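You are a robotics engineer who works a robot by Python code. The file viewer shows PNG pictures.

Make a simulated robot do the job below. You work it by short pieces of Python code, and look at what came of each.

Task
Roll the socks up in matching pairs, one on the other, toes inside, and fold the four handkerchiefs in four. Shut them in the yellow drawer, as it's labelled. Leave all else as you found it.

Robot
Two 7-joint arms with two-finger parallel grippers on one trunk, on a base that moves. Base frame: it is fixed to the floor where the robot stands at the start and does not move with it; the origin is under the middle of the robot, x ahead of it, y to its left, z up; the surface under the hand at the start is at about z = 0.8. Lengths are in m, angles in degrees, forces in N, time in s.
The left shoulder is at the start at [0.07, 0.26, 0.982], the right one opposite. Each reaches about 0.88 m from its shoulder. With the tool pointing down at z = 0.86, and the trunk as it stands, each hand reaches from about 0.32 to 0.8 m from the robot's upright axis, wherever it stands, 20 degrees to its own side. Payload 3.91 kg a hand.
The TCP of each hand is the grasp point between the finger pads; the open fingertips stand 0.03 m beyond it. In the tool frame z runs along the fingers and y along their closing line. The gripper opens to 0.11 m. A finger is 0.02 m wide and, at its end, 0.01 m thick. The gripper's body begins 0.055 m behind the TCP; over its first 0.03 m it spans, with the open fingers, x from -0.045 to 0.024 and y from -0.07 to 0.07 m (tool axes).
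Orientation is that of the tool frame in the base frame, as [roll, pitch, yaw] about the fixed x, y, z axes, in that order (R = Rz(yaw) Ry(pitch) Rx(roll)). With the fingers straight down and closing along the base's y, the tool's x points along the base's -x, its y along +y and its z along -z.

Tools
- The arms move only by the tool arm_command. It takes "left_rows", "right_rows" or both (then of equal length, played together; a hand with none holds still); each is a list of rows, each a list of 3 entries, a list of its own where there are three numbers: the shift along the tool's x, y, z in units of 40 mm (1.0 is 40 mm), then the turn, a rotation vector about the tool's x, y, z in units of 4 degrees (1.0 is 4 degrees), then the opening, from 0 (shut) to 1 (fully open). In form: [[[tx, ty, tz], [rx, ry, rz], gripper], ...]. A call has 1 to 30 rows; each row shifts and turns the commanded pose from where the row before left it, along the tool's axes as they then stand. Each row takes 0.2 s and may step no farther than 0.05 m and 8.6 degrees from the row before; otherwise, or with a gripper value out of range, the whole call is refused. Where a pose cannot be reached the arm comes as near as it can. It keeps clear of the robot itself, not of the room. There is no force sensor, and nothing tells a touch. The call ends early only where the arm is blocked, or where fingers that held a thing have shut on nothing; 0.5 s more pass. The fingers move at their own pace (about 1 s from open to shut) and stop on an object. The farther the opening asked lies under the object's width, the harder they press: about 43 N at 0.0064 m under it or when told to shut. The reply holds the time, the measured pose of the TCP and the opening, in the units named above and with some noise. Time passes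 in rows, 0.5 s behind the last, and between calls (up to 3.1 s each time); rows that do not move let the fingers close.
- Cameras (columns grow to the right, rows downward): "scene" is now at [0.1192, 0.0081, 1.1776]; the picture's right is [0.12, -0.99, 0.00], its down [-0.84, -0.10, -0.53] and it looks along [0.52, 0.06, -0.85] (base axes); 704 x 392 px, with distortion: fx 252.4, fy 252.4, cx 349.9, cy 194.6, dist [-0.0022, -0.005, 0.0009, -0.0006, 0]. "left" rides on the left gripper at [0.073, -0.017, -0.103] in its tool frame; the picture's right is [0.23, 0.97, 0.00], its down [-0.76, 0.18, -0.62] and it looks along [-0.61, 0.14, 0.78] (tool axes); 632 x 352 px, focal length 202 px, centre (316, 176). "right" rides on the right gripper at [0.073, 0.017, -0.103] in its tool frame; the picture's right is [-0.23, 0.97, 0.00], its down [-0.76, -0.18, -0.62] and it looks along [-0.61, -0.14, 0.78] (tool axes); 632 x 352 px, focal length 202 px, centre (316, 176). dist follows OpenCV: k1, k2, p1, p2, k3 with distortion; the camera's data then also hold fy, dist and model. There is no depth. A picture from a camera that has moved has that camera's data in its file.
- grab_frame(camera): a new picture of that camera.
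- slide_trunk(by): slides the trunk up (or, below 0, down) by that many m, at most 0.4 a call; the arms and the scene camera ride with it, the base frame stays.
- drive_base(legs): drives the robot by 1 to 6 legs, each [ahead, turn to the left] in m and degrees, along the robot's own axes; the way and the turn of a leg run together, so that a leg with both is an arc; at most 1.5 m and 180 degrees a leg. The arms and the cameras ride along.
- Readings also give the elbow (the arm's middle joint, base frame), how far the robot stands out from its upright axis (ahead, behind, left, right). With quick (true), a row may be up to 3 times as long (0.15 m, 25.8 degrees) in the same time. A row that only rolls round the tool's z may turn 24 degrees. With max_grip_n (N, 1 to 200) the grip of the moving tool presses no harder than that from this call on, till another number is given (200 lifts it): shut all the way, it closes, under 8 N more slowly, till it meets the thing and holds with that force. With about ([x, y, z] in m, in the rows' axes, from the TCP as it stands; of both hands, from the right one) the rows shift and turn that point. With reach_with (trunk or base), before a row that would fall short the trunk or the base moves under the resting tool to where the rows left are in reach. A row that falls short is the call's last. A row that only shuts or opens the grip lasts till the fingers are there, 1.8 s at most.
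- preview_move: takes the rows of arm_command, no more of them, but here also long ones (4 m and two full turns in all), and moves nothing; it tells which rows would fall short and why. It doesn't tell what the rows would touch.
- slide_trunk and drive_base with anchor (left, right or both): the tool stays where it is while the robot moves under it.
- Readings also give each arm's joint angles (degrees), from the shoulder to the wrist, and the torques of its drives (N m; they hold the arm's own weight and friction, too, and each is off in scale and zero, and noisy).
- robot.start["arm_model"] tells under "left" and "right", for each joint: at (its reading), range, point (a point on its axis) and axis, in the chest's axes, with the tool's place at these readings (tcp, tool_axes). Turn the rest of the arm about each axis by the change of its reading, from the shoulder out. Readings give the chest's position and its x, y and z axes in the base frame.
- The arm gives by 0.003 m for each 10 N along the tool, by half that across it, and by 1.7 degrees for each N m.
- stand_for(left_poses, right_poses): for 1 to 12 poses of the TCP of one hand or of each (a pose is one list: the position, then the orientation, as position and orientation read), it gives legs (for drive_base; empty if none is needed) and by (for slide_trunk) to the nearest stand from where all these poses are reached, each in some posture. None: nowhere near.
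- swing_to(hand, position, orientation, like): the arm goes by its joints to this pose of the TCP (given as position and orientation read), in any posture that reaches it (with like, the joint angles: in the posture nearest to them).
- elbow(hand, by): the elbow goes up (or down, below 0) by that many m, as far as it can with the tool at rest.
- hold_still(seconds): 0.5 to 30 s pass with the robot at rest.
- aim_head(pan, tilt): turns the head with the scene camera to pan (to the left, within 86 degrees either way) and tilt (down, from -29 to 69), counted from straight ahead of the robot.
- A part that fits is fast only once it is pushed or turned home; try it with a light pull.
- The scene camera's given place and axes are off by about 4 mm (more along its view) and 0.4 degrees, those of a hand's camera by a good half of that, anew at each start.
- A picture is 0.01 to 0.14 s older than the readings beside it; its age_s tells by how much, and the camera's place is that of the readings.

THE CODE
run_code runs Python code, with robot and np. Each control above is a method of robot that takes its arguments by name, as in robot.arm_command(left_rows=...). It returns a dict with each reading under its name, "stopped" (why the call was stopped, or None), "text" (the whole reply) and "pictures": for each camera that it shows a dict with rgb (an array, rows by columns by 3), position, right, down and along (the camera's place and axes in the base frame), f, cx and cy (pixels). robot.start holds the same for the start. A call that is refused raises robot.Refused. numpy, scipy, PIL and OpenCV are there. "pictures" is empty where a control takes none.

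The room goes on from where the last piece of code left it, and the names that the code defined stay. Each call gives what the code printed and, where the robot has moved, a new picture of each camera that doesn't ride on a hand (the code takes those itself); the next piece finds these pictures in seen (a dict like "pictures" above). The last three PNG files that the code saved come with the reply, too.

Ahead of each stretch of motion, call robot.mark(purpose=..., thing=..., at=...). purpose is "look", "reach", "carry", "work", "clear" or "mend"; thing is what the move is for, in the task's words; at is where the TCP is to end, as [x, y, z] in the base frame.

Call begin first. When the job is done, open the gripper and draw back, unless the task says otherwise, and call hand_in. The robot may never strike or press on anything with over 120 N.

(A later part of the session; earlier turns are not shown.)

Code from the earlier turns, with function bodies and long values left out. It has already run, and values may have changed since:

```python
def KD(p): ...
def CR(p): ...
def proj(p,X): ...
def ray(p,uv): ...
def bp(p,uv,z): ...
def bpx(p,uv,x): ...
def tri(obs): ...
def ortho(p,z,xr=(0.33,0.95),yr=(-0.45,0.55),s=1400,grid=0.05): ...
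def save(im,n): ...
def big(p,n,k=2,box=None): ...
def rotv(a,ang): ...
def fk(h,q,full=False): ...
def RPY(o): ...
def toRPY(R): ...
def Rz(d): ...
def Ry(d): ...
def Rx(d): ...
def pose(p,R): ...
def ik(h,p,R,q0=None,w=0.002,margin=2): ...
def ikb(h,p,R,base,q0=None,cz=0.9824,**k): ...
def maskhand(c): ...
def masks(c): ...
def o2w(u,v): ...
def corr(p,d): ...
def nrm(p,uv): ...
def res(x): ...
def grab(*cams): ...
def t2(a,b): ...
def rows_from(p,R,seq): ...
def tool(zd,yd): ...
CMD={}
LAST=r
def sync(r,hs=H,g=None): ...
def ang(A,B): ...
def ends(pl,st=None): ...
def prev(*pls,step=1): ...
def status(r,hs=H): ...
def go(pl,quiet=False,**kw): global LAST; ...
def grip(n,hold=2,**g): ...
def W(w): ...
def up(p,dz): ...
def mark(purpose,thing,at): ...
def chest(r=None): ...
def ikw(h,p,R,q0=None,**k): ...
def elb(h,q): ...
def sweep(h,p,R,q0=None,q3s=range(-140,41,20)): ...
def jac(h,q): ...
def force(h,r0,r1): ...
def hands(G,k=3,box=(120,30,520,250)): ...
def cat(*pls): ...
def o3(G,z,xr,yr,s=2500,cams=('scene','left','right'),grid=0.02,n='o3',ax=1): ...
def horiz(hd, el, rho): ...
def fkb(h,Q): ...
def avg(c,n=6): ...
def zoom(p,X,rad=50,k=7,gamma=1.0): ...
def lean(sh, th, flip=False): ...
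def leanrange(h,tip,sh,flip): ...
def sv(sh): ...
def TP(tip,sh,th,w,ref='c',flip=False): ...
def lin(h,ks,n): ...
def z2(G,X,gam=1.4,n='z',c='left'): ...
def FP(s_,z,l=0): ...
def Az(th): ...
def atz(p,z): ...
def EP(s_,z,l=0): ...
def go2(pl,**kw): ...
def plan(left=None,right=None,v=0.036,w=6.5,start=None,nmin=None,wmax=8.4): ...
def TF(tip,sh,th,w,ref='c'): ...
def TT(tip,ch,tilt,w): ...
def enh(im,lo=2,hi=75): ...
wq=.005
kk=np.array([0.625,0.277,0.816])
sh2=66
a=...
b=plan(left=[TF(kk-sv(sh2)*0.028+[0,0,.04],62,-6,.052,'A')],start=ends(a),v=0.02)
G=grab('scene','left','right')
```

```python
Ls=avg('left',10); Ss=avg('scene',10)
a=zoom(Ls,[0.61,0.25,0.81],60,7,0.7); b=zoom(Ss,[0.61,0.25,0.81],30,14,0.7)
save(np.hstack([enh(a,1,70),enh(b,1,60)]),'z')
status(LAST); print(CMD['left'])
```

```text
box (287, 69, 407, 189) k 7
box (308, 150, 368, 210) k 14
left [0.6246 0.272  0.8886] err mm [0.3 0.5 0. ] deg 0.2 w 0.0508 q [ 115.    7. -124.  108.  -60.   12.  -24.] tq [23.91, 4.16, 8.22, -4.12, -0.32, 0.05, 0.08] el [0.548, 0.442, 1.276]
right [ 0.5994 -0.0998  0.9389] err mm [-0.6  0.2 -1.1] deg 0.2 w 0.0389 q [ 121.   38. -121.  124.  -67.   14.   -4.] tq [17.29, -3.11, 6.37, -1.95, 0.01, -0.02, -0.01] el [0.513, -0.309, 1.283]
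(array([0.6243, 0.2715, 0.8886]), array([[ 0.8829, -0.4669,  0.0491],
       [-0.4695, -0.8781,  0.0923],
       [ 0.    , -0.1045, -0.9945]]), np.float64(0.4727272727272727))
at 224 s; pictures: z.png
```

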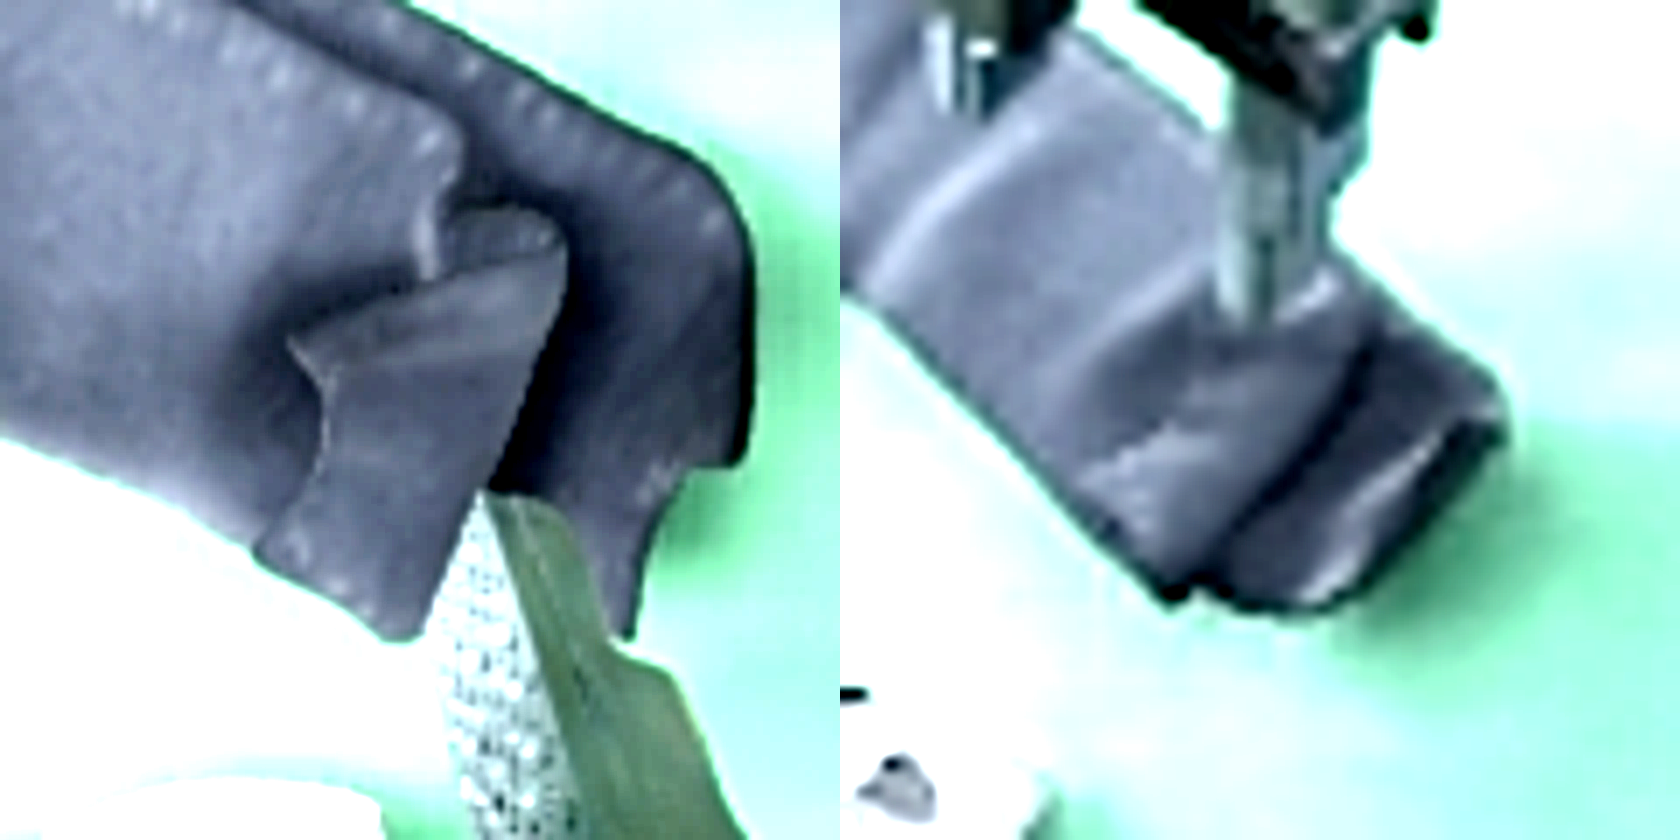

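```python
fl=lambda u,v:(287+u/7-.5,69+v/7-.5); fs=lambda u,v:(308+(u-840)/14-.5,150+v/14-.5)
pts={'btoe_far':((740,463),(1478,415)),'btoe_near':((632,638),(1290,598)),'btoe_farbase':((745,230),(1495,385)),'hinge_far':((560,250),(1365,330)),'hinge_near':((410,635),(1175,590)),'tip_near':((258,548),(1085,480)),'tip_far':((292,345),(1185,425))}
for k,(a,b) in pts.items():
    X,e=tri([(Ls,fl(*a)),(Ss,fs(*b))]); print(k,X.round(4),np.round(e,1), 'on .803:',bp(Ls,fl(*a),0.803).round(3),bp(Ss,fs(*b),0.803).round(3))
o3({'left':Ls,'scene':Ss},0.803,(0.54,0.73),(0.17,0.40),s=3200,cams=('scene','left'),grid=0.01)
```

```text
btoe_far [0.6064 0.2132 0.8306] [0.5 0.2] on .803: [0.592 0.209 0.803] [0.626 0.216 0.803]
btoe_near [0.5737 0.2333 0.8176] [6.7 2.7] on .803: [0.565 0.226 0.803] [0.582 0.242 0.803]
btoe_farbase [0.6273 0.2108 0.8118] [2.9 0.9] on .803: [0.625 0.207 0.803] [0.633 0.214 0.803]
hinge_far [0.6315 0.2341 0.8171] [4.1 1.3] on .803: [0.627 0.23  0.803] [0.641 0.239 0.803]
hinge_near [0.5761 0.2598 0.8091] [1.2 0.5] on .803: [0.572 0.259 0.803] [0.58  0.262 0.803]
tip_near [0.5956 0.2796 0.8096] [1.8 0.7] on .803: [0.592 0.279 0.803] [0.6   0.283 0.803]
tip_far [0.6197 0.2687 0.7956] [0.7 0.3] on .803: [0.622 0.267 0.803] [0.615 0.268 0.803]
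at 224 s; pictures: o3.png
```

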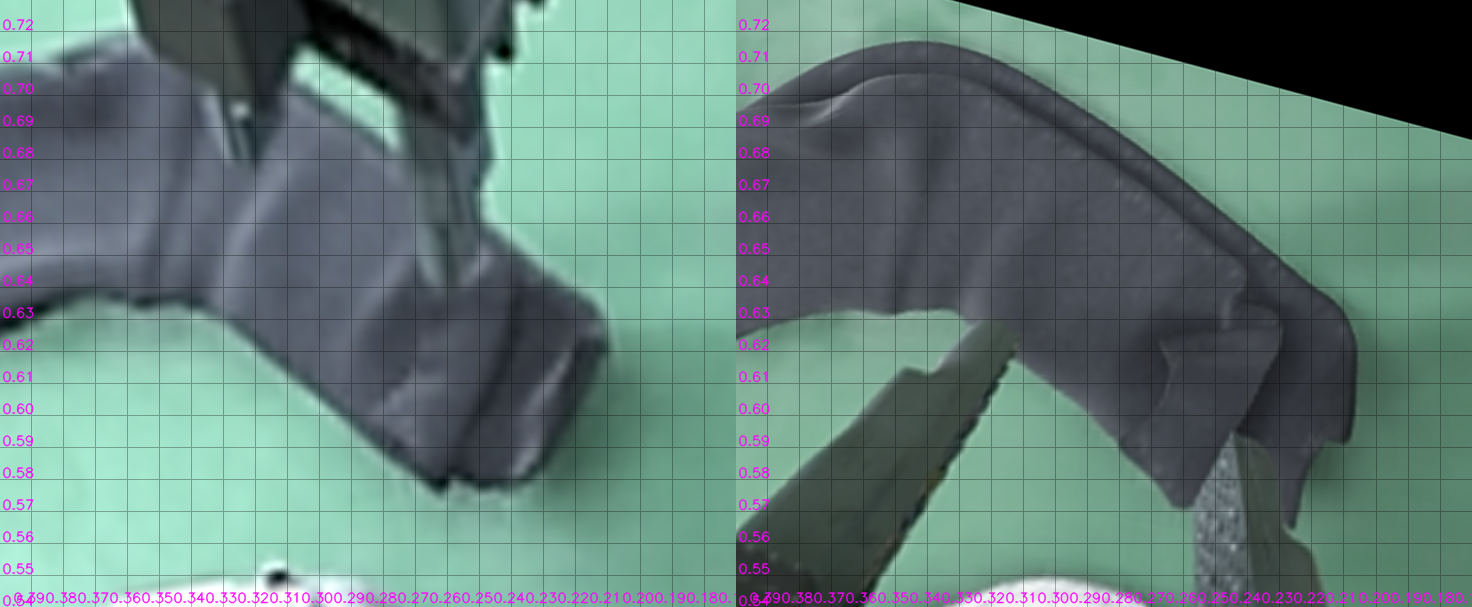

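```python
E=np.array([0.604,0.247,0]); sh=60
k1=TF(EP(-0.042,0.835),sh,-28,0.05,'A')
k2=TF(EP(-0.036,Az(-32)+0.002),sh,-32,0.05,'A')
k3=TF(EP(-0.016,Az(-32)),sh,-32,0.043,'A')
k4=TF(EP(-0.005,Az(-28)),sh,-28,0.029,'A')
print(Az(-32),Az(-28))
pl=plan(left=[k1,k2,k3,k4],v=0.025)
t=prev(pl)
if 'every row' in t:
    mark('reach','black socks, toe end',k4[0]); r0=go(pl)
    G=grab('scene','left'); z2(G,EP(0,0.81),0.7)
```

```text
0.806299192642332 0.8056947156278589
8 rows: every row is in reach
t 226.2 8 rows
left [0.6013 0.242  0.8398] err mm [0.4 0.4 0.8] deg 0.2 w 0.0287 q [ 110.  -15. -129.  106.  -71.    5.   -9.] tq [20.18, 5.62, 5.73, -3.15, -0.67, 0.01, 0.1] el [0.547, 0.301, 1.24]
box (225, 46, 425, 246) k 4
box (289, 132, 389, 232) k 8
at 226 s; pictures: scene, z.png
```

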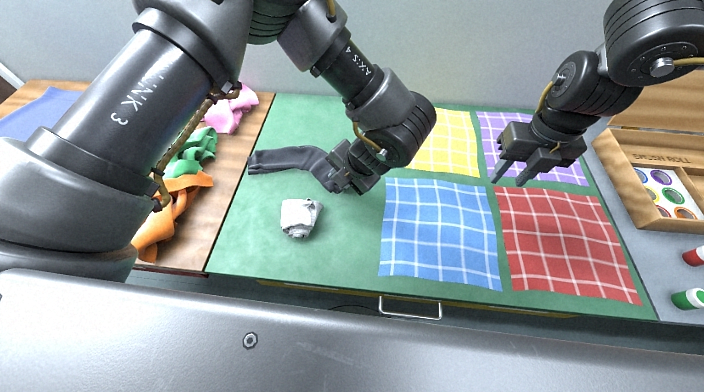

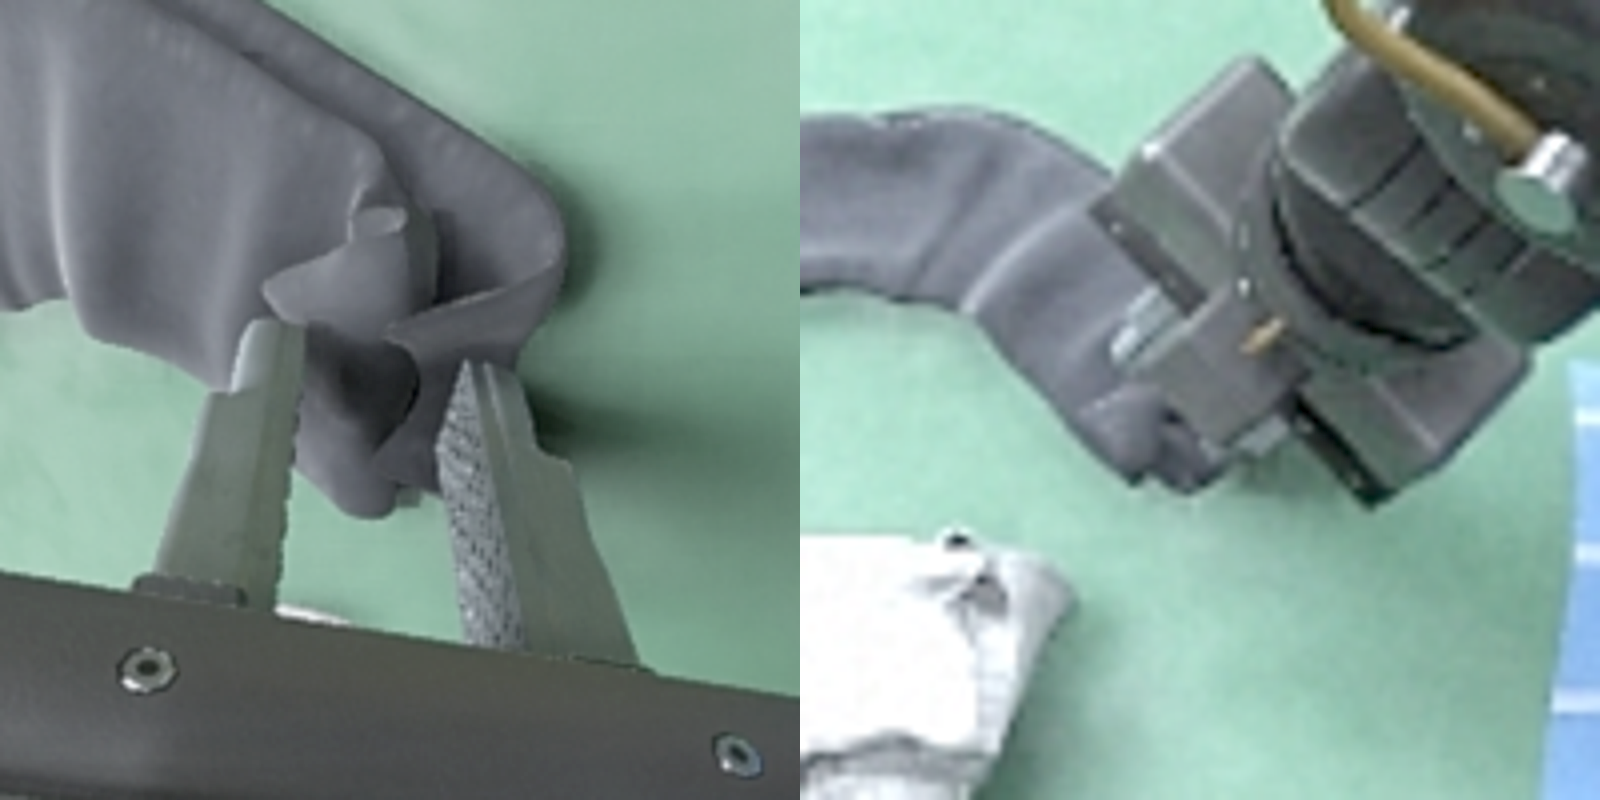

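```python
k1=TF(EP(0.005,Az(-28)),sh,-28,0.017,'A')
k2=TF(EP(0.009,Az(-26)),sh,-26,0.005,'A')
pl=lin('left',[k1,k2,k2],[3,3,1])
mark('work','black socks: pinch both toes',k2[0]); r1=go(pl)
G=grab('scene','left'); z2(G,EP(0,0.81),0.7)
```

```text
t 228.6 7 rows
left [0.6035 0.2452 0.834 ] err mm [ 0.5 -0.2  0.6] deg 0.2 w 0.0033 q [ 110.  -13. -129.  106.  -69.    4.  -10.] tq [19.77, 4.93, 5.35, -3.65, -0.41, 0.08, 0.1] el [0.552, 0.312, 1.236]
box (225, 51, 425, 251) k 4
box (289, 132, 389, 232) k 8
at 229 s; pictures: scene, z.png
```

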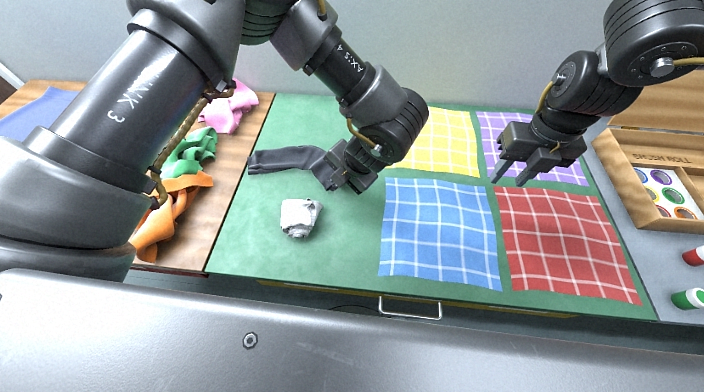

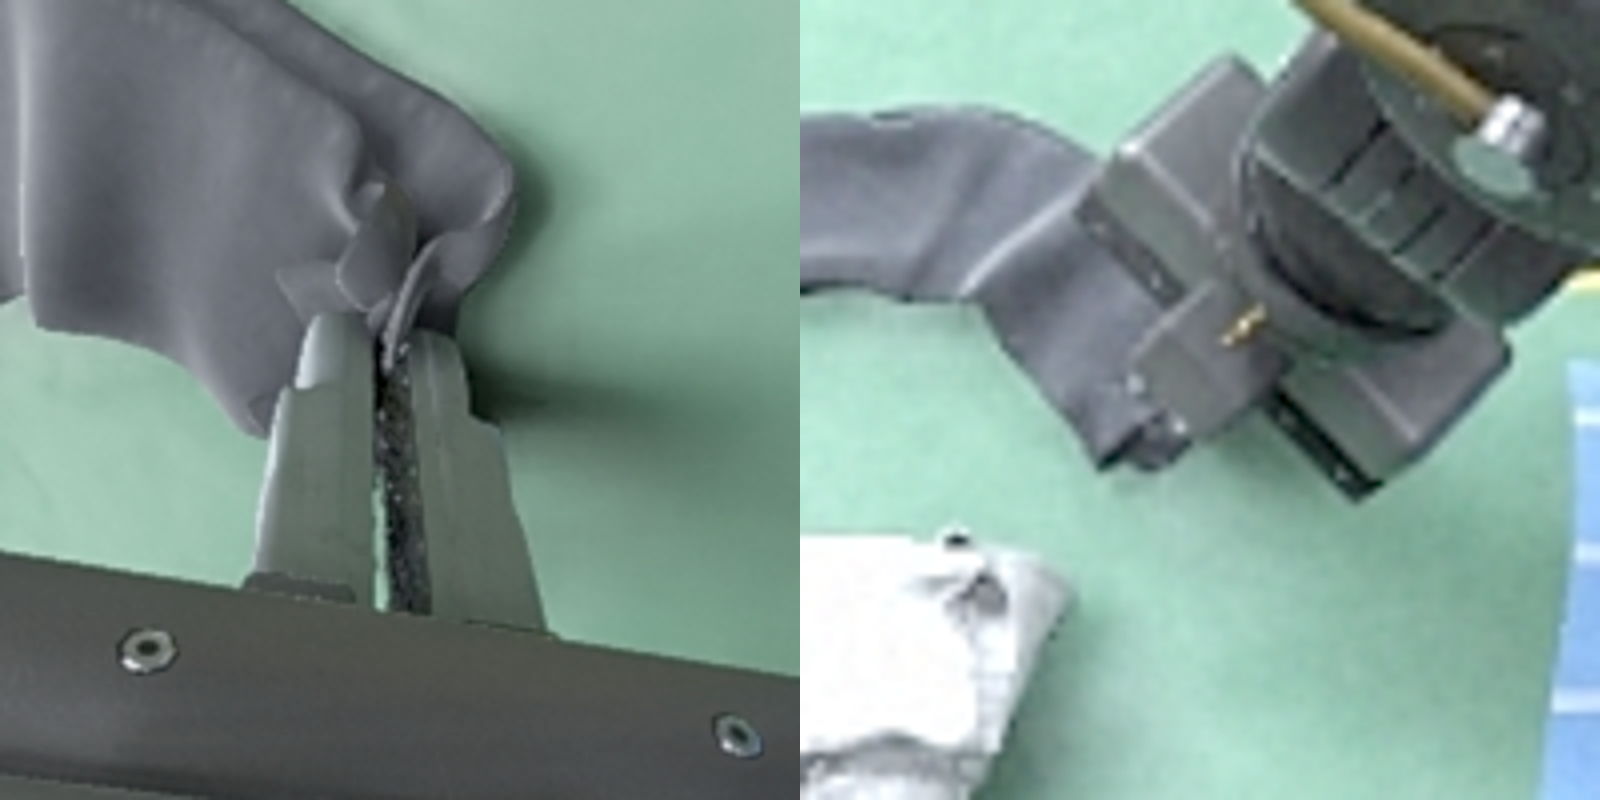

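```python
k0=(CMD['left'][0],CMD['left'][1],0.0)
k1=TF(EP(0.016,0.822),59,-14,0); k2=TF(EP(0.032,0.836),58,8,0)
pl=cat({'left':[k0]},plan(left=[k1,k2],start={'left':k0,'right':CMD['right']},v=0.02))
t=prev(pl)
if 'every row' in t:
    mark('work','black socks: roll over',k2[0]); r1=go(pl)
    G=grab('scene','left'); z2(G,EP(0.03,0.82),0.7)
```

```text
8 rows: every row is in reach
t 231.0 8 rows
left [0.6226 0.2786 0.8657] err mm [ 0.4  0.3 -0. ] deg 0.2 w 0.003 q [ 110.   16. -124.  106.  -51.   16.  -36.] tq [23.6, 2.13, 9.34, -3.92, 0.05, 0.11, 0.1] el [0.549, 0.5, 1.245]
box (213, 33, 413, 233) k 4
box (279, 124, 379, 224) k 8
at 231 s; pictures: scene, z.png
```

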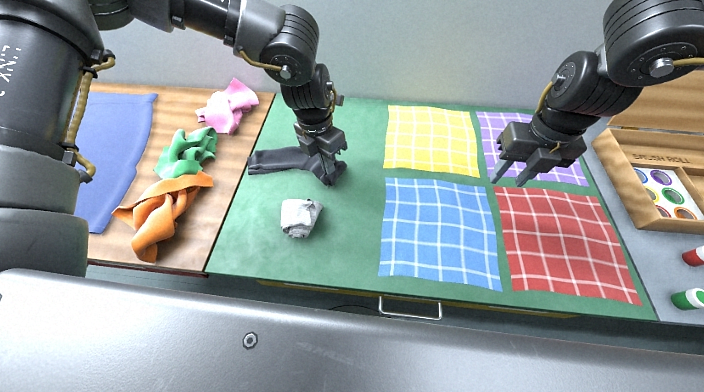

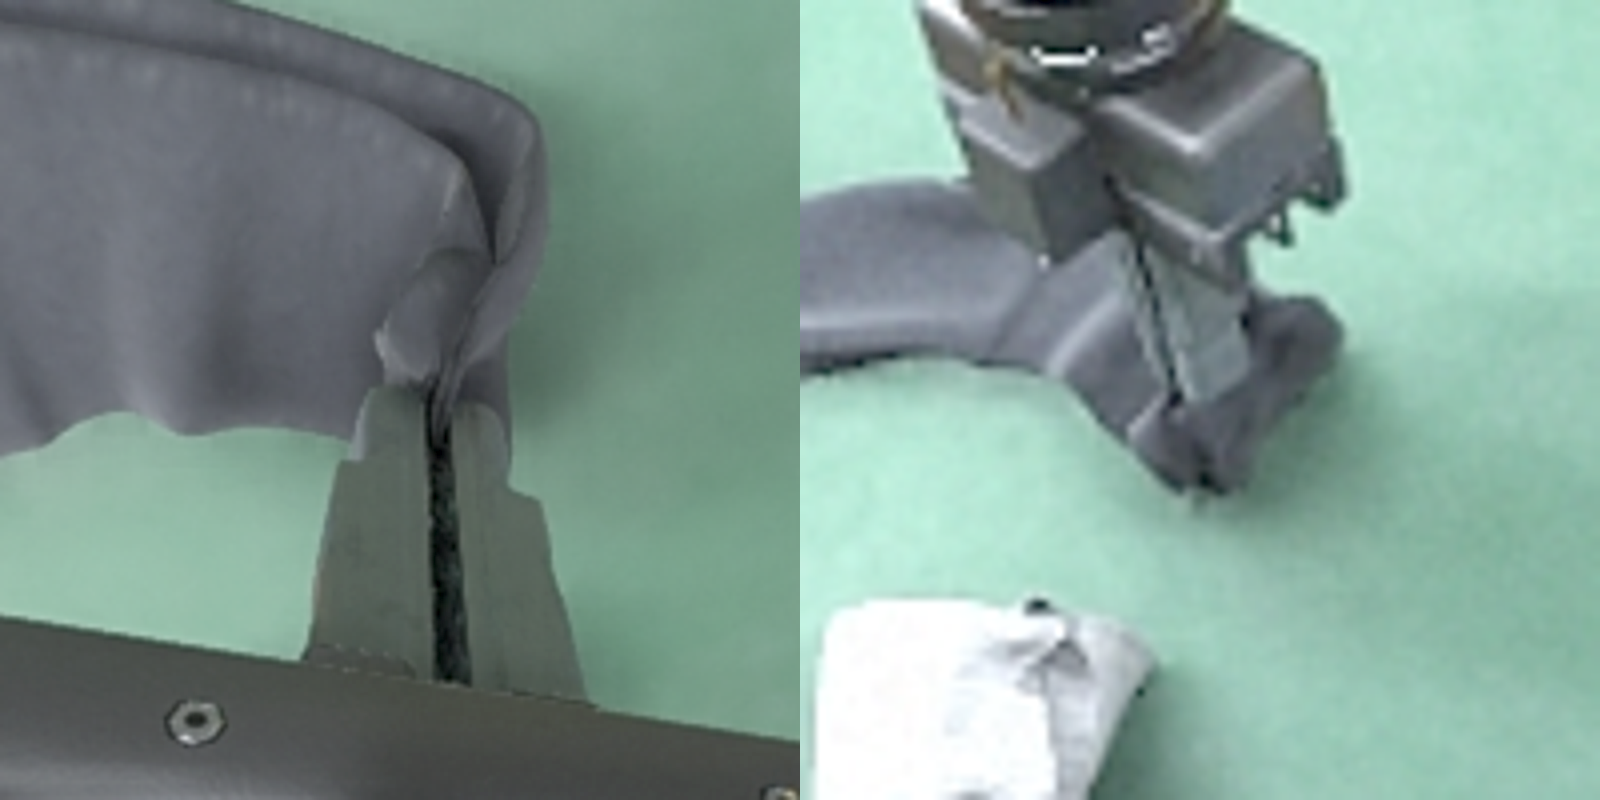

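```python
def SP(s_,z,hd=55): return E+sv(hd)*s_+[0,0,z]
k1=TF(SP(0.060,0.836),56,28,0); k2=TF(SP(0.084,0.816),55,43,0)
pa=plan(left=[k1,k2],v=0.02)
r_=[TF(SP(0.082,0.819),55,28,0.016,'A'),TF(SP(0.082,0.816),55,8,0.035,'A'),TF(SP(0.082,0.811),55,-8,0.044,'A')]
pb=plan(left=r_,start=ends(pa),v=0.02)
t=prev(pa,pb)
if 'every row' in t:
    mark('work','black socks: roll over',k2[0]); r1=go(pa)
    G=grab('scene','left'); z2(G,SP(0.06,0.82),0.7)
```

```text
17 rows: every row is in reach
t 232.9 7 rows
left [0.6644 0.333  0.8376] err mm [ 0.5  0.4 -0.3] deg 0.2 w 0.0026 q [  97.   26. -126.   78.  -40.   53.  -63.] tq [26.44, 1.46, 8.89, -3.58, 0.21, 1.03, 0.09] el [0.542, 0.566, 1.159]
box (237, 40, 437, 240) k 4
box (272, 117, 372, 217) k 8
at 233 s; pictures: scene, z.png
```

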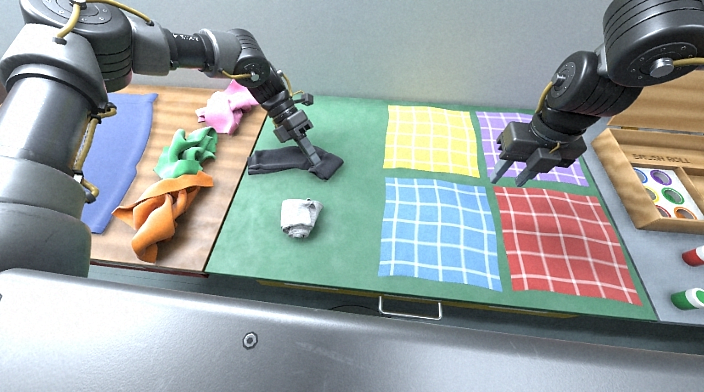

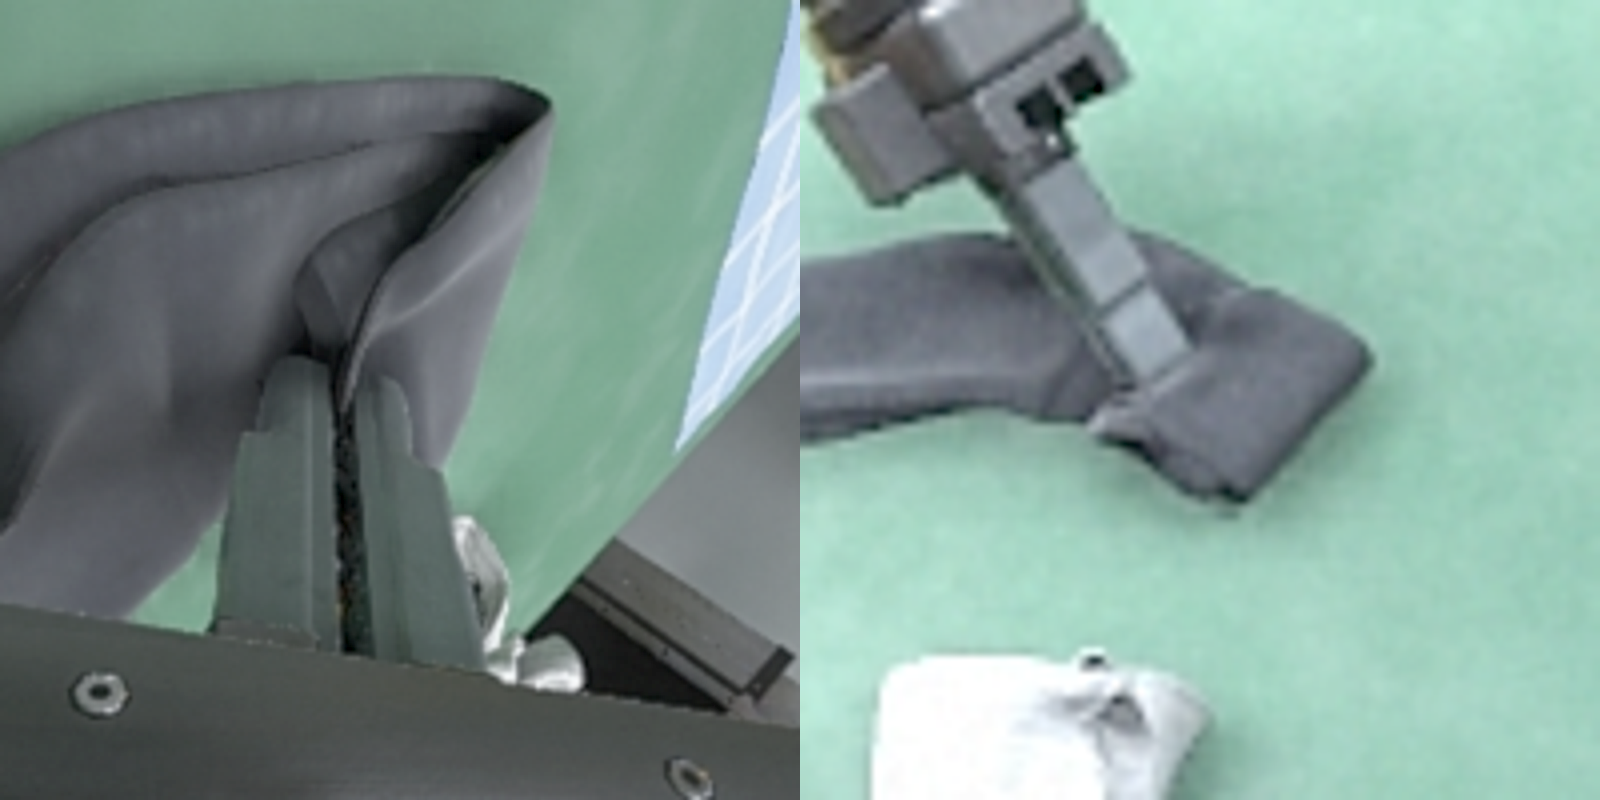

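```python
mark('clear','black socks',r_[-1][0]); r1=go(pb)
G=grab('scene','left'); z2(G,SP(0.06,0.82),0.7)
o3(G,0.806,(0.56,0.74),(0.20,0.42),s=3000,cams=('scene','left'),grid=0.01)
```

```text
t 235.3 10 rows
left [0.6617 0.3284 0.8442] err mm [ 0.6 -0.2  0.4] deg 0.3 w 0.0439 q [ 108.   12. -127.  102.  -61.    6.  -41.] tq [24.87, 2.46, 7.4, -3.6, -0.41, -0.1, 0.14] el [0.557, 0.48, 1.233]
box (269, 63, 469, 263) k 4
box (272, 116, 372, 216) k 8
at 235 s; pictures: scene, z.png, o3.png
```

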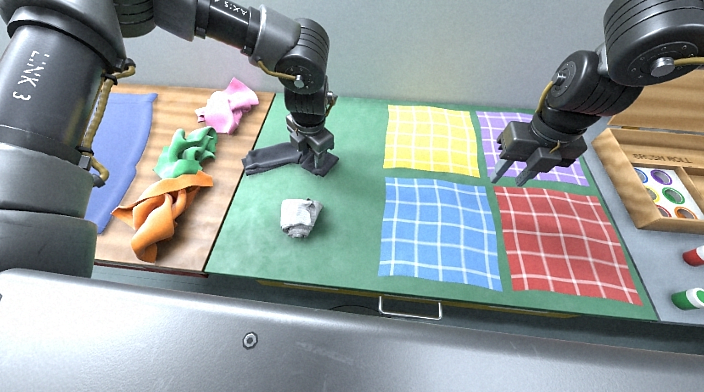

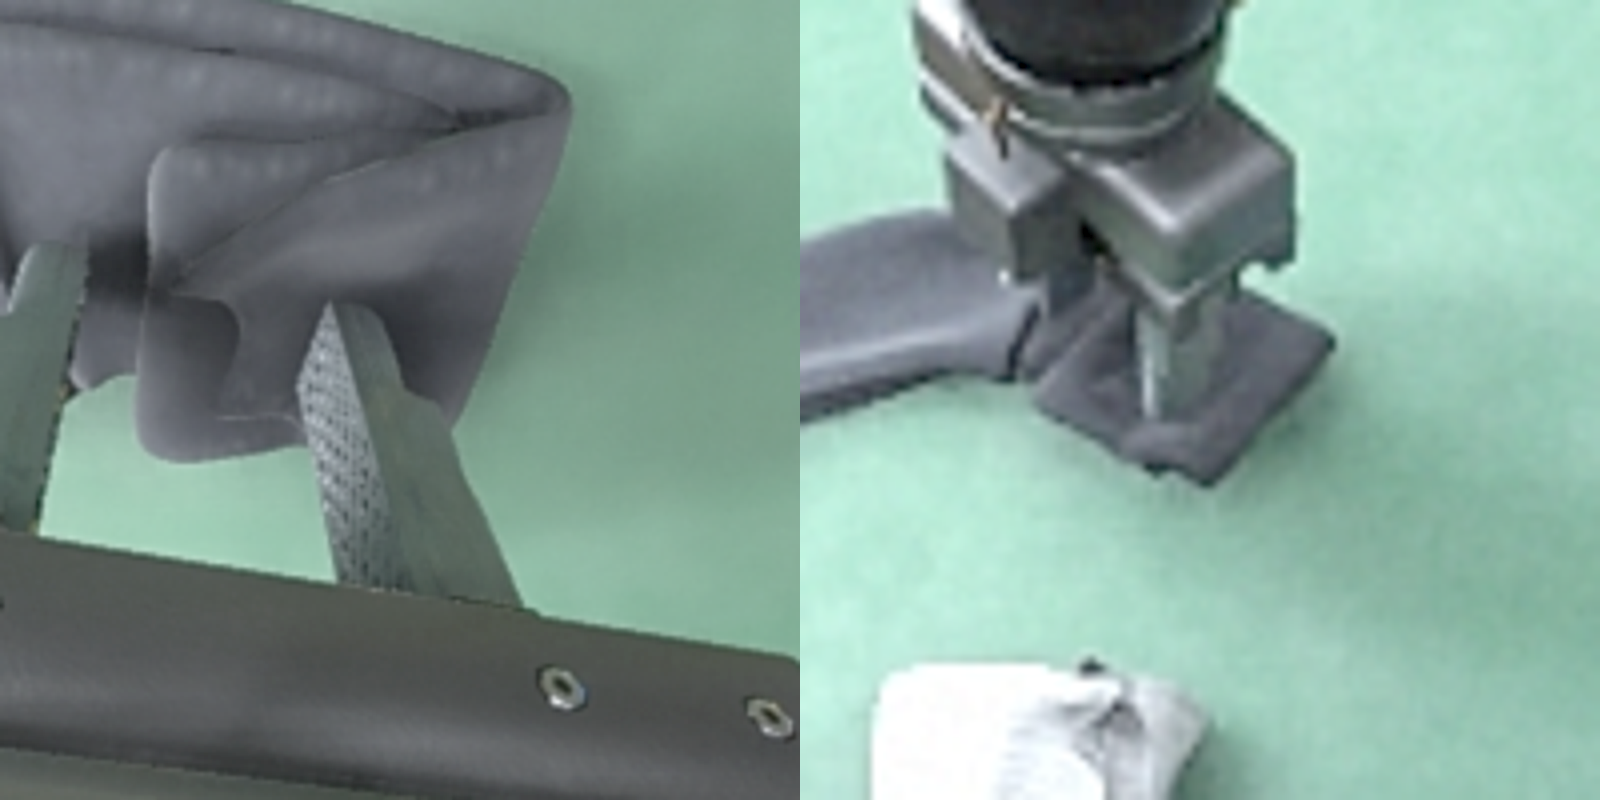

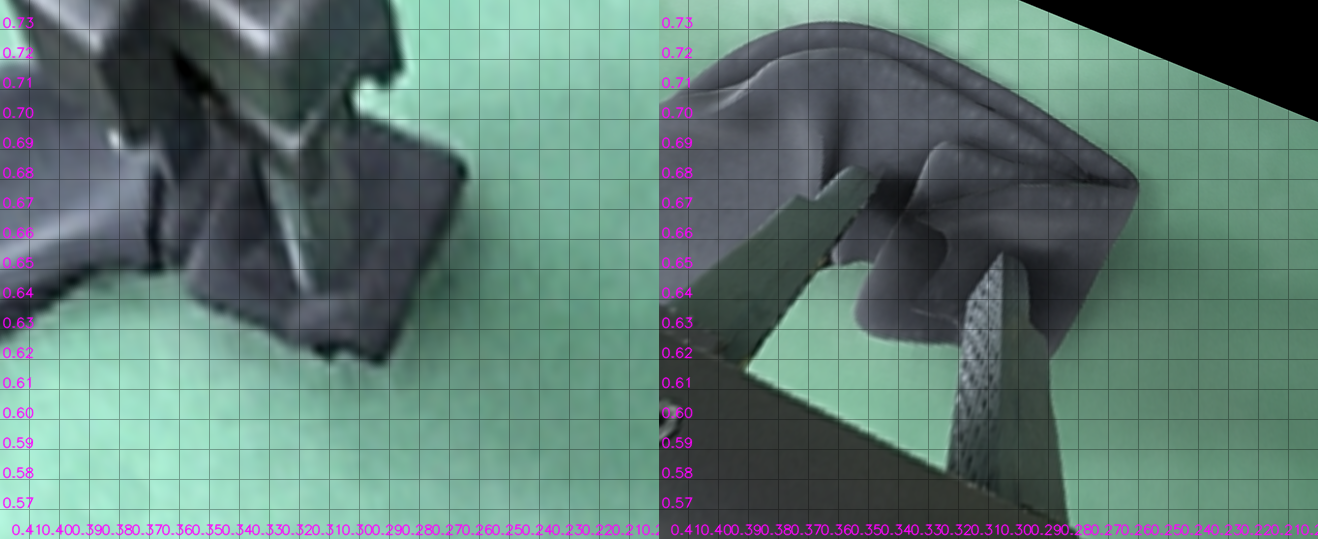

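```python
E=np.array([0.650,0.276,0]); sh=66
k1=TF(EP(0.032,0.822,0.008),60,-12,0.044,'A')
k2=TF(EP(-0.008,0.828),64,-27,0.048,'A')
k3=TF(EP(-0.018,Az(-32)),sh,-32,0.05,'A')
pl=plan(left=[k1,k2,k3],v=0.018)
t=prev(pl)
if 'every row' in t:
    mark('reach','black socks, rolled end',k3[0]); r0=go(pl)
    G=grab('scene','left'); z2(G,EP(0.02,0.81),0.7)
    o3(G,0.806,(0.56,0.76),(0.22,0.54),s=2300,cams=('scene','left'),grid=0.01)
```

```text
7 rows: every row is in reach
t 237.3 7 rows
left [0.6455 0.2643 0.8447] err mm [ 0.7 -0.1 -0.3] deg 0.2 w 0.0508 q [ 108.  -14. -131.   95.  -75.    8.  -14.] tq [23.02, 5.67, 5.61, -3.89, -0.89, -0.25, 0.13] el [0.5529, 0.308, 1.227]
box (203, 31, 403, 231) k 4
box (275, 113, 375, 213) k 8
at 237 s; pictures: scene, z.png, o3.png
```

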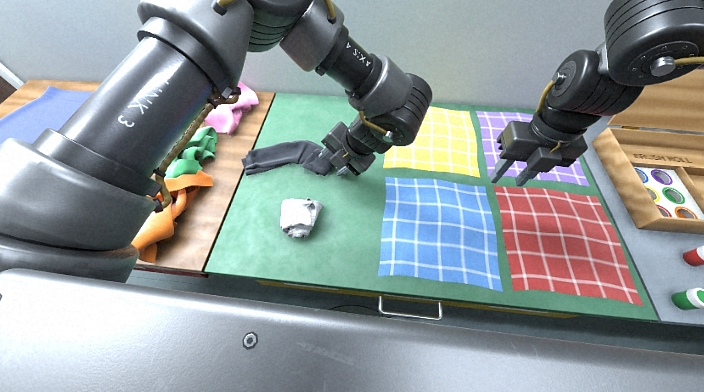

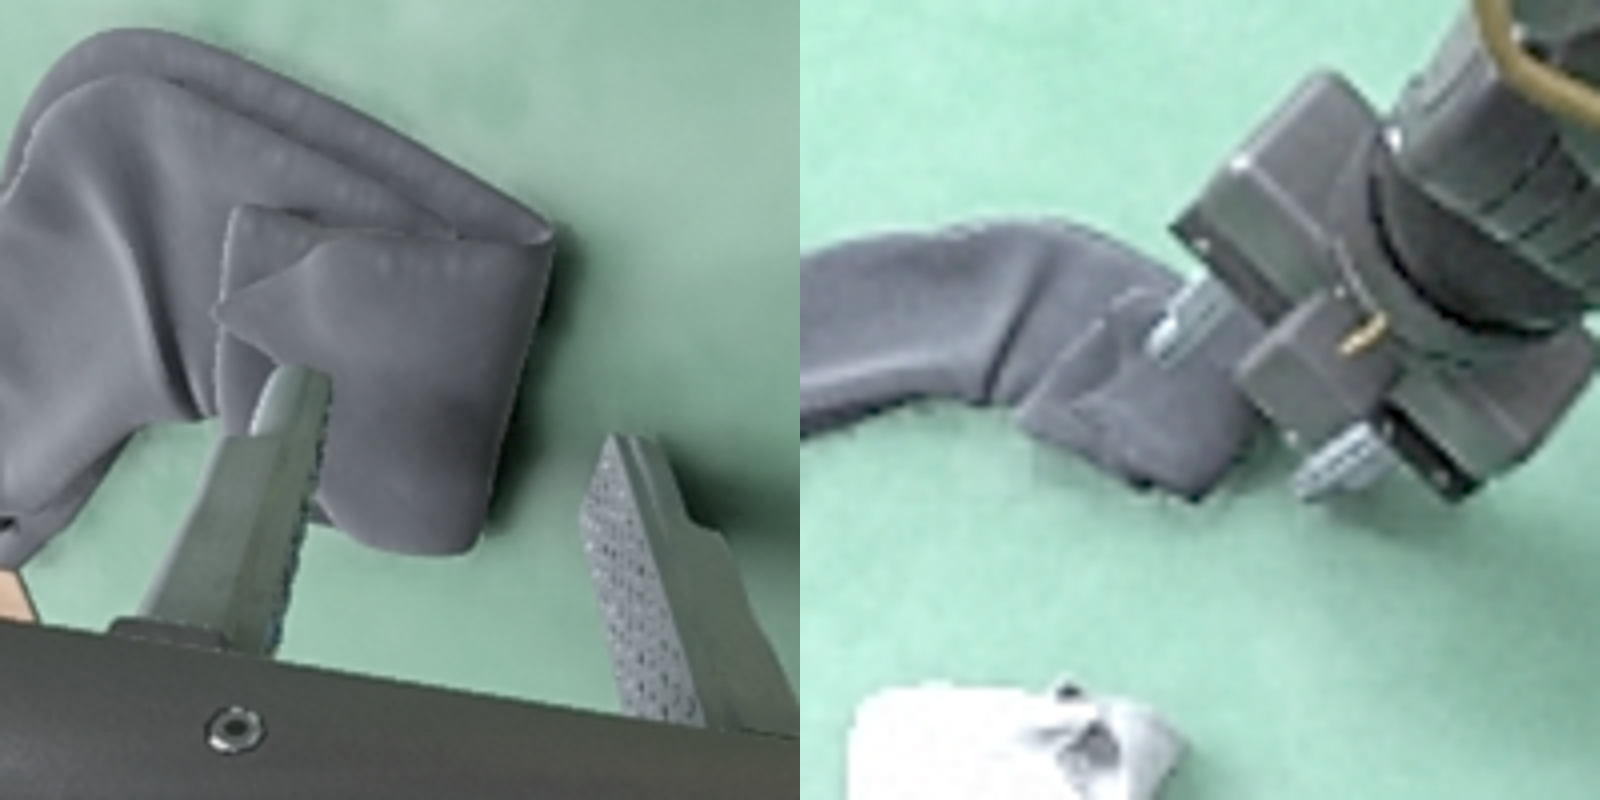

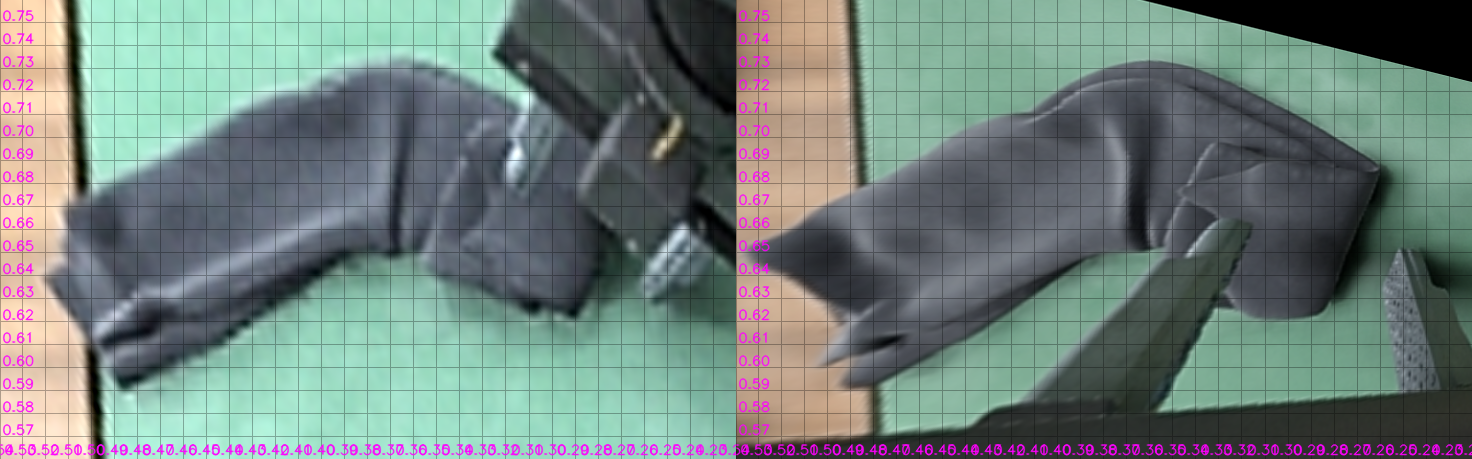

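```python
E=np.array([0.653,0.275,0]); sh=67
k4=TF(EP(-0.003,Az(-26)),sh,-26,0.040,'A')
k5=TF(EP(0.008,Az(-19)),sh,-19,0.025,'A')
k6=TF(EP(0.019,Az(-22)+0.0005),sh,-22,0.006,'A')
k7=(k6[0],k6[1],0.0)
pl=lin('left',[k4,k5,k6,k7,k7],[2,3,4,1,1])
t=prev(pl)
if 'every row' in t:
    mark('work','black socks: pinch the rolled end',k6[0]); r1=go(pl)
    G=grab('scene','left'); z2(G,EP(0.02,0.81),0.7)
```

```text
11 rows: every row is in reach
t 244.8 11 rows
left [0.6575 0.2844 0.8349] err mm [ 0.4 -0.3  0.7] deg 0.1 w 0.0059 q [ 108.   -4. -130.   96.  -69.    6.  -20.] tq [22.92, 4.08, 6.2, -3.79, -0.5, -0.03, 0.14] el [0.564, 0.371, 1.227]
box (214, 45, 414, 245) k 4
box (275, 112, 375, 212) k 8
at 245 s; pictures: scene, z.png
```

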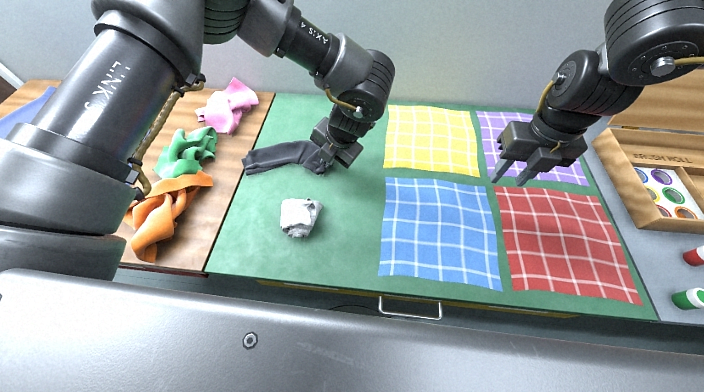

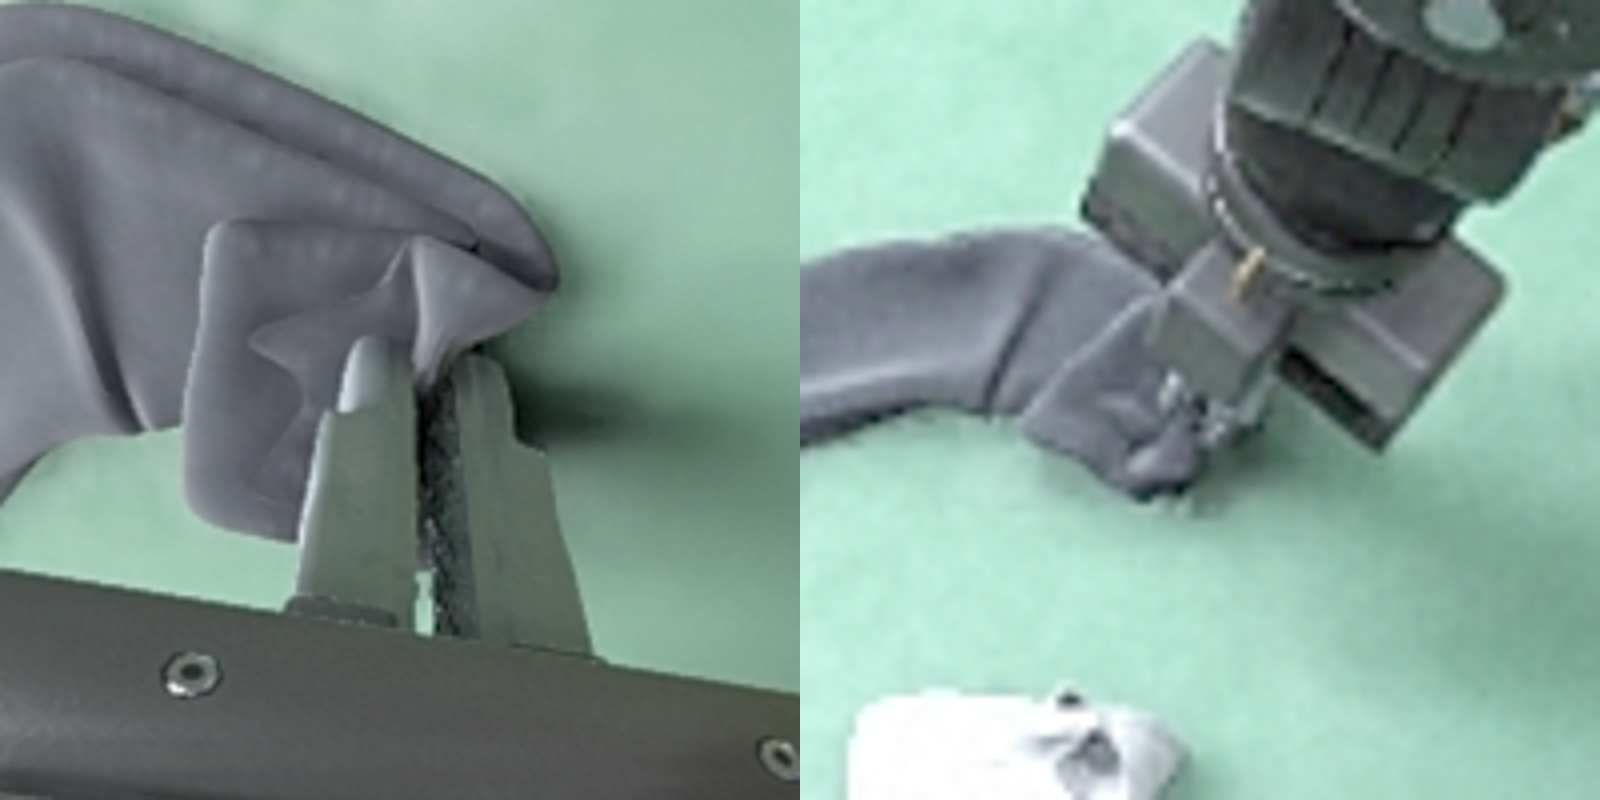

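```python
k1=TF([0.657,0.262,0.815],70,-25,0); k2=TF([0.652,0.222,0.824],76,-20,0); k3=TF([0.655,0.246,0.848],86,4,0)
pl=plan(left=[k1,k2,k3],v=0.02)
t=prev(pl)
if 'every row' in t:
    mark('work','black socks: roll over',k3[0]); r1=go(pl)
    G=grab('scene','left'); z2(G,[0.655,0.27,0.82],0.7)
    o3(G,0.803,(0.54,0.76),(0.16,0.50),s=2200,cams=('scene','left'),grid=0.02)
```

```text
10 rows: every row is in reach
t 247.1 10 rows
left [0.6561 0.2489 0.8775] err mm [ 1.   0.8 -0.4] deg 0.3 w 0.004 q [ 107.   10. -117.   98.  -61.   14.  -10.] tq [24.47, 3.03, 10.33, -3.67, 0.01, 0.25, 0.1] el [0.56, 0.466, 1.232]
box (183, 23, 383, 223) k 4
box (283, 113, 383, 213) k 8
at 247 s; pictures: scene, z.png, o3.png
```

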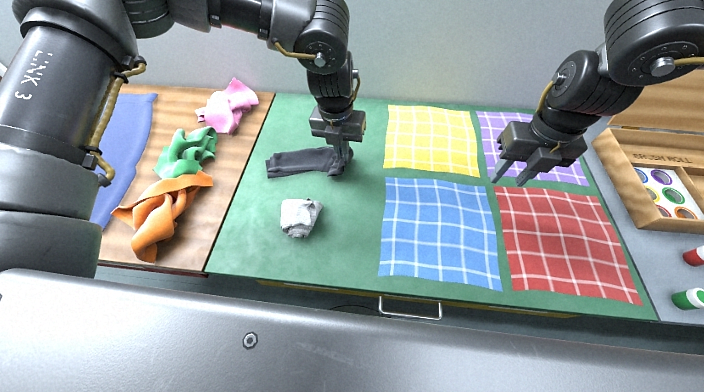

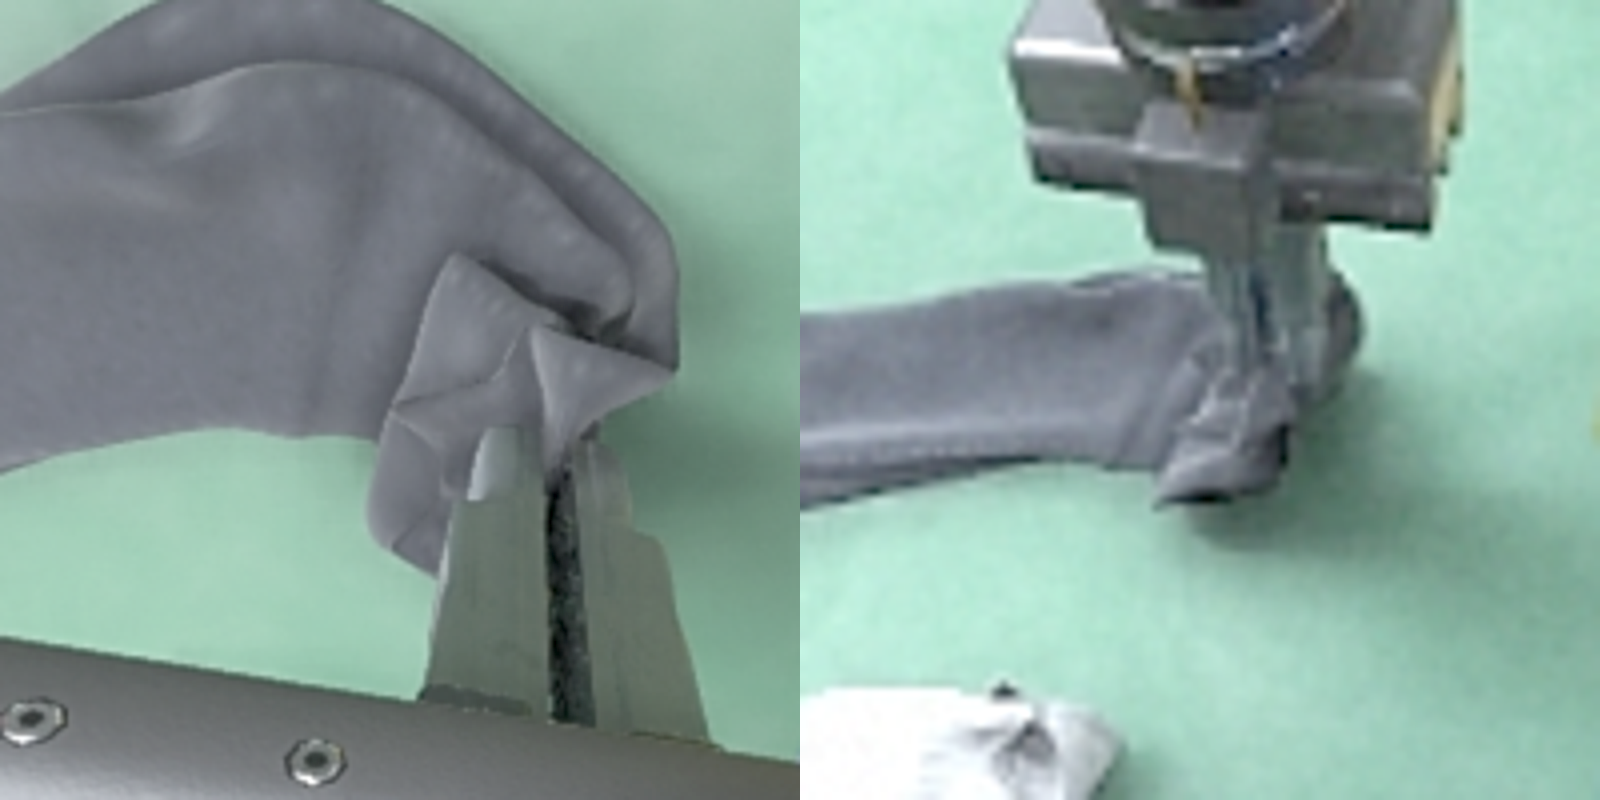

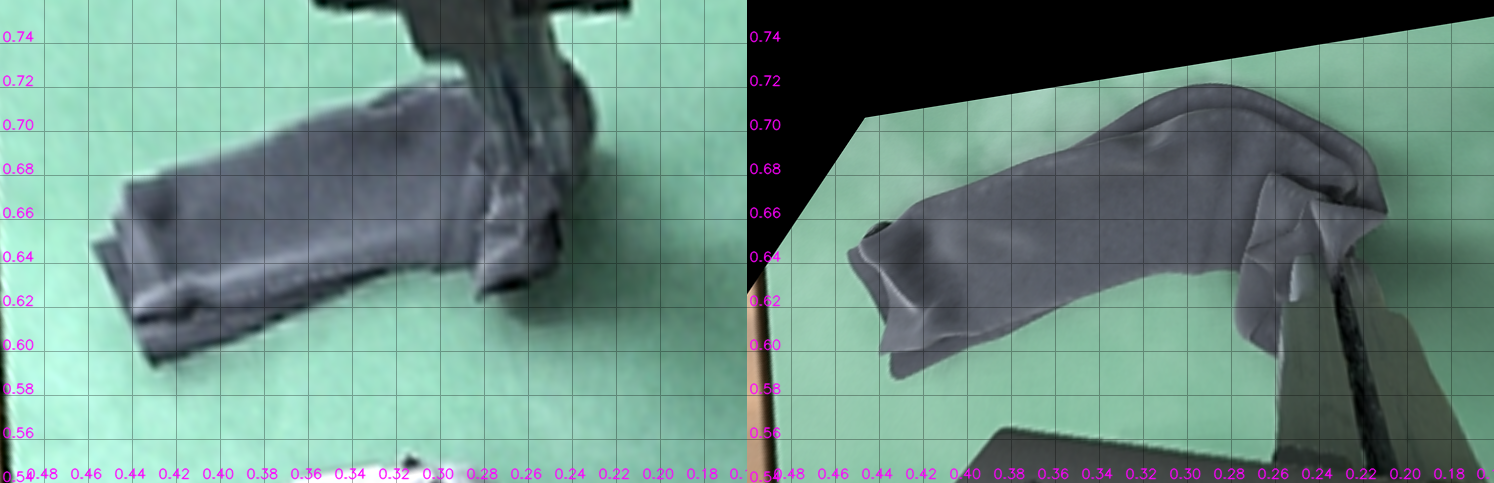

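```python
k1=TF([0.659,0.280,0.846],94,28,0); k2=TF([0.662,0.305,0.832],98,43,0); k3=TF([0.662,0.318,0.821],100,45,0)
pa=plan(left=[k1,k2,k3],v=0.018)
t=prev(pa)
if 'every row' in t:
    mark('work','black socks: roll over',k3[0]); r1=go(pa)
    G=grab('scene','left'); z2(G,[0.66,0.30,0.82],0.7)
    o3(G,0.806,(0.54,0.76),(0.20,0.50),s=2400,cams=('scene','left'),grid=0.02)
```

```text
9 rows: every row is in reach
t 249.5 9 rows
left [0.6586 0.3396 0.8422] err mm [ 0.3  0.7 -0. ] deg 0.2 w 0.0036 q [  88.   48. -108.  105.  -30.   14.  -24.] tq [21.84, 2.75, 11.77, -2.38, 0.69, 0.6, 0.11] el [0.462, 0.679, 1.114]
box (225, 42, 425, 242) k 4
box (273, 110, 373, 210) k 8
at 250 s; pictures: scene, z.png, o3.png
```

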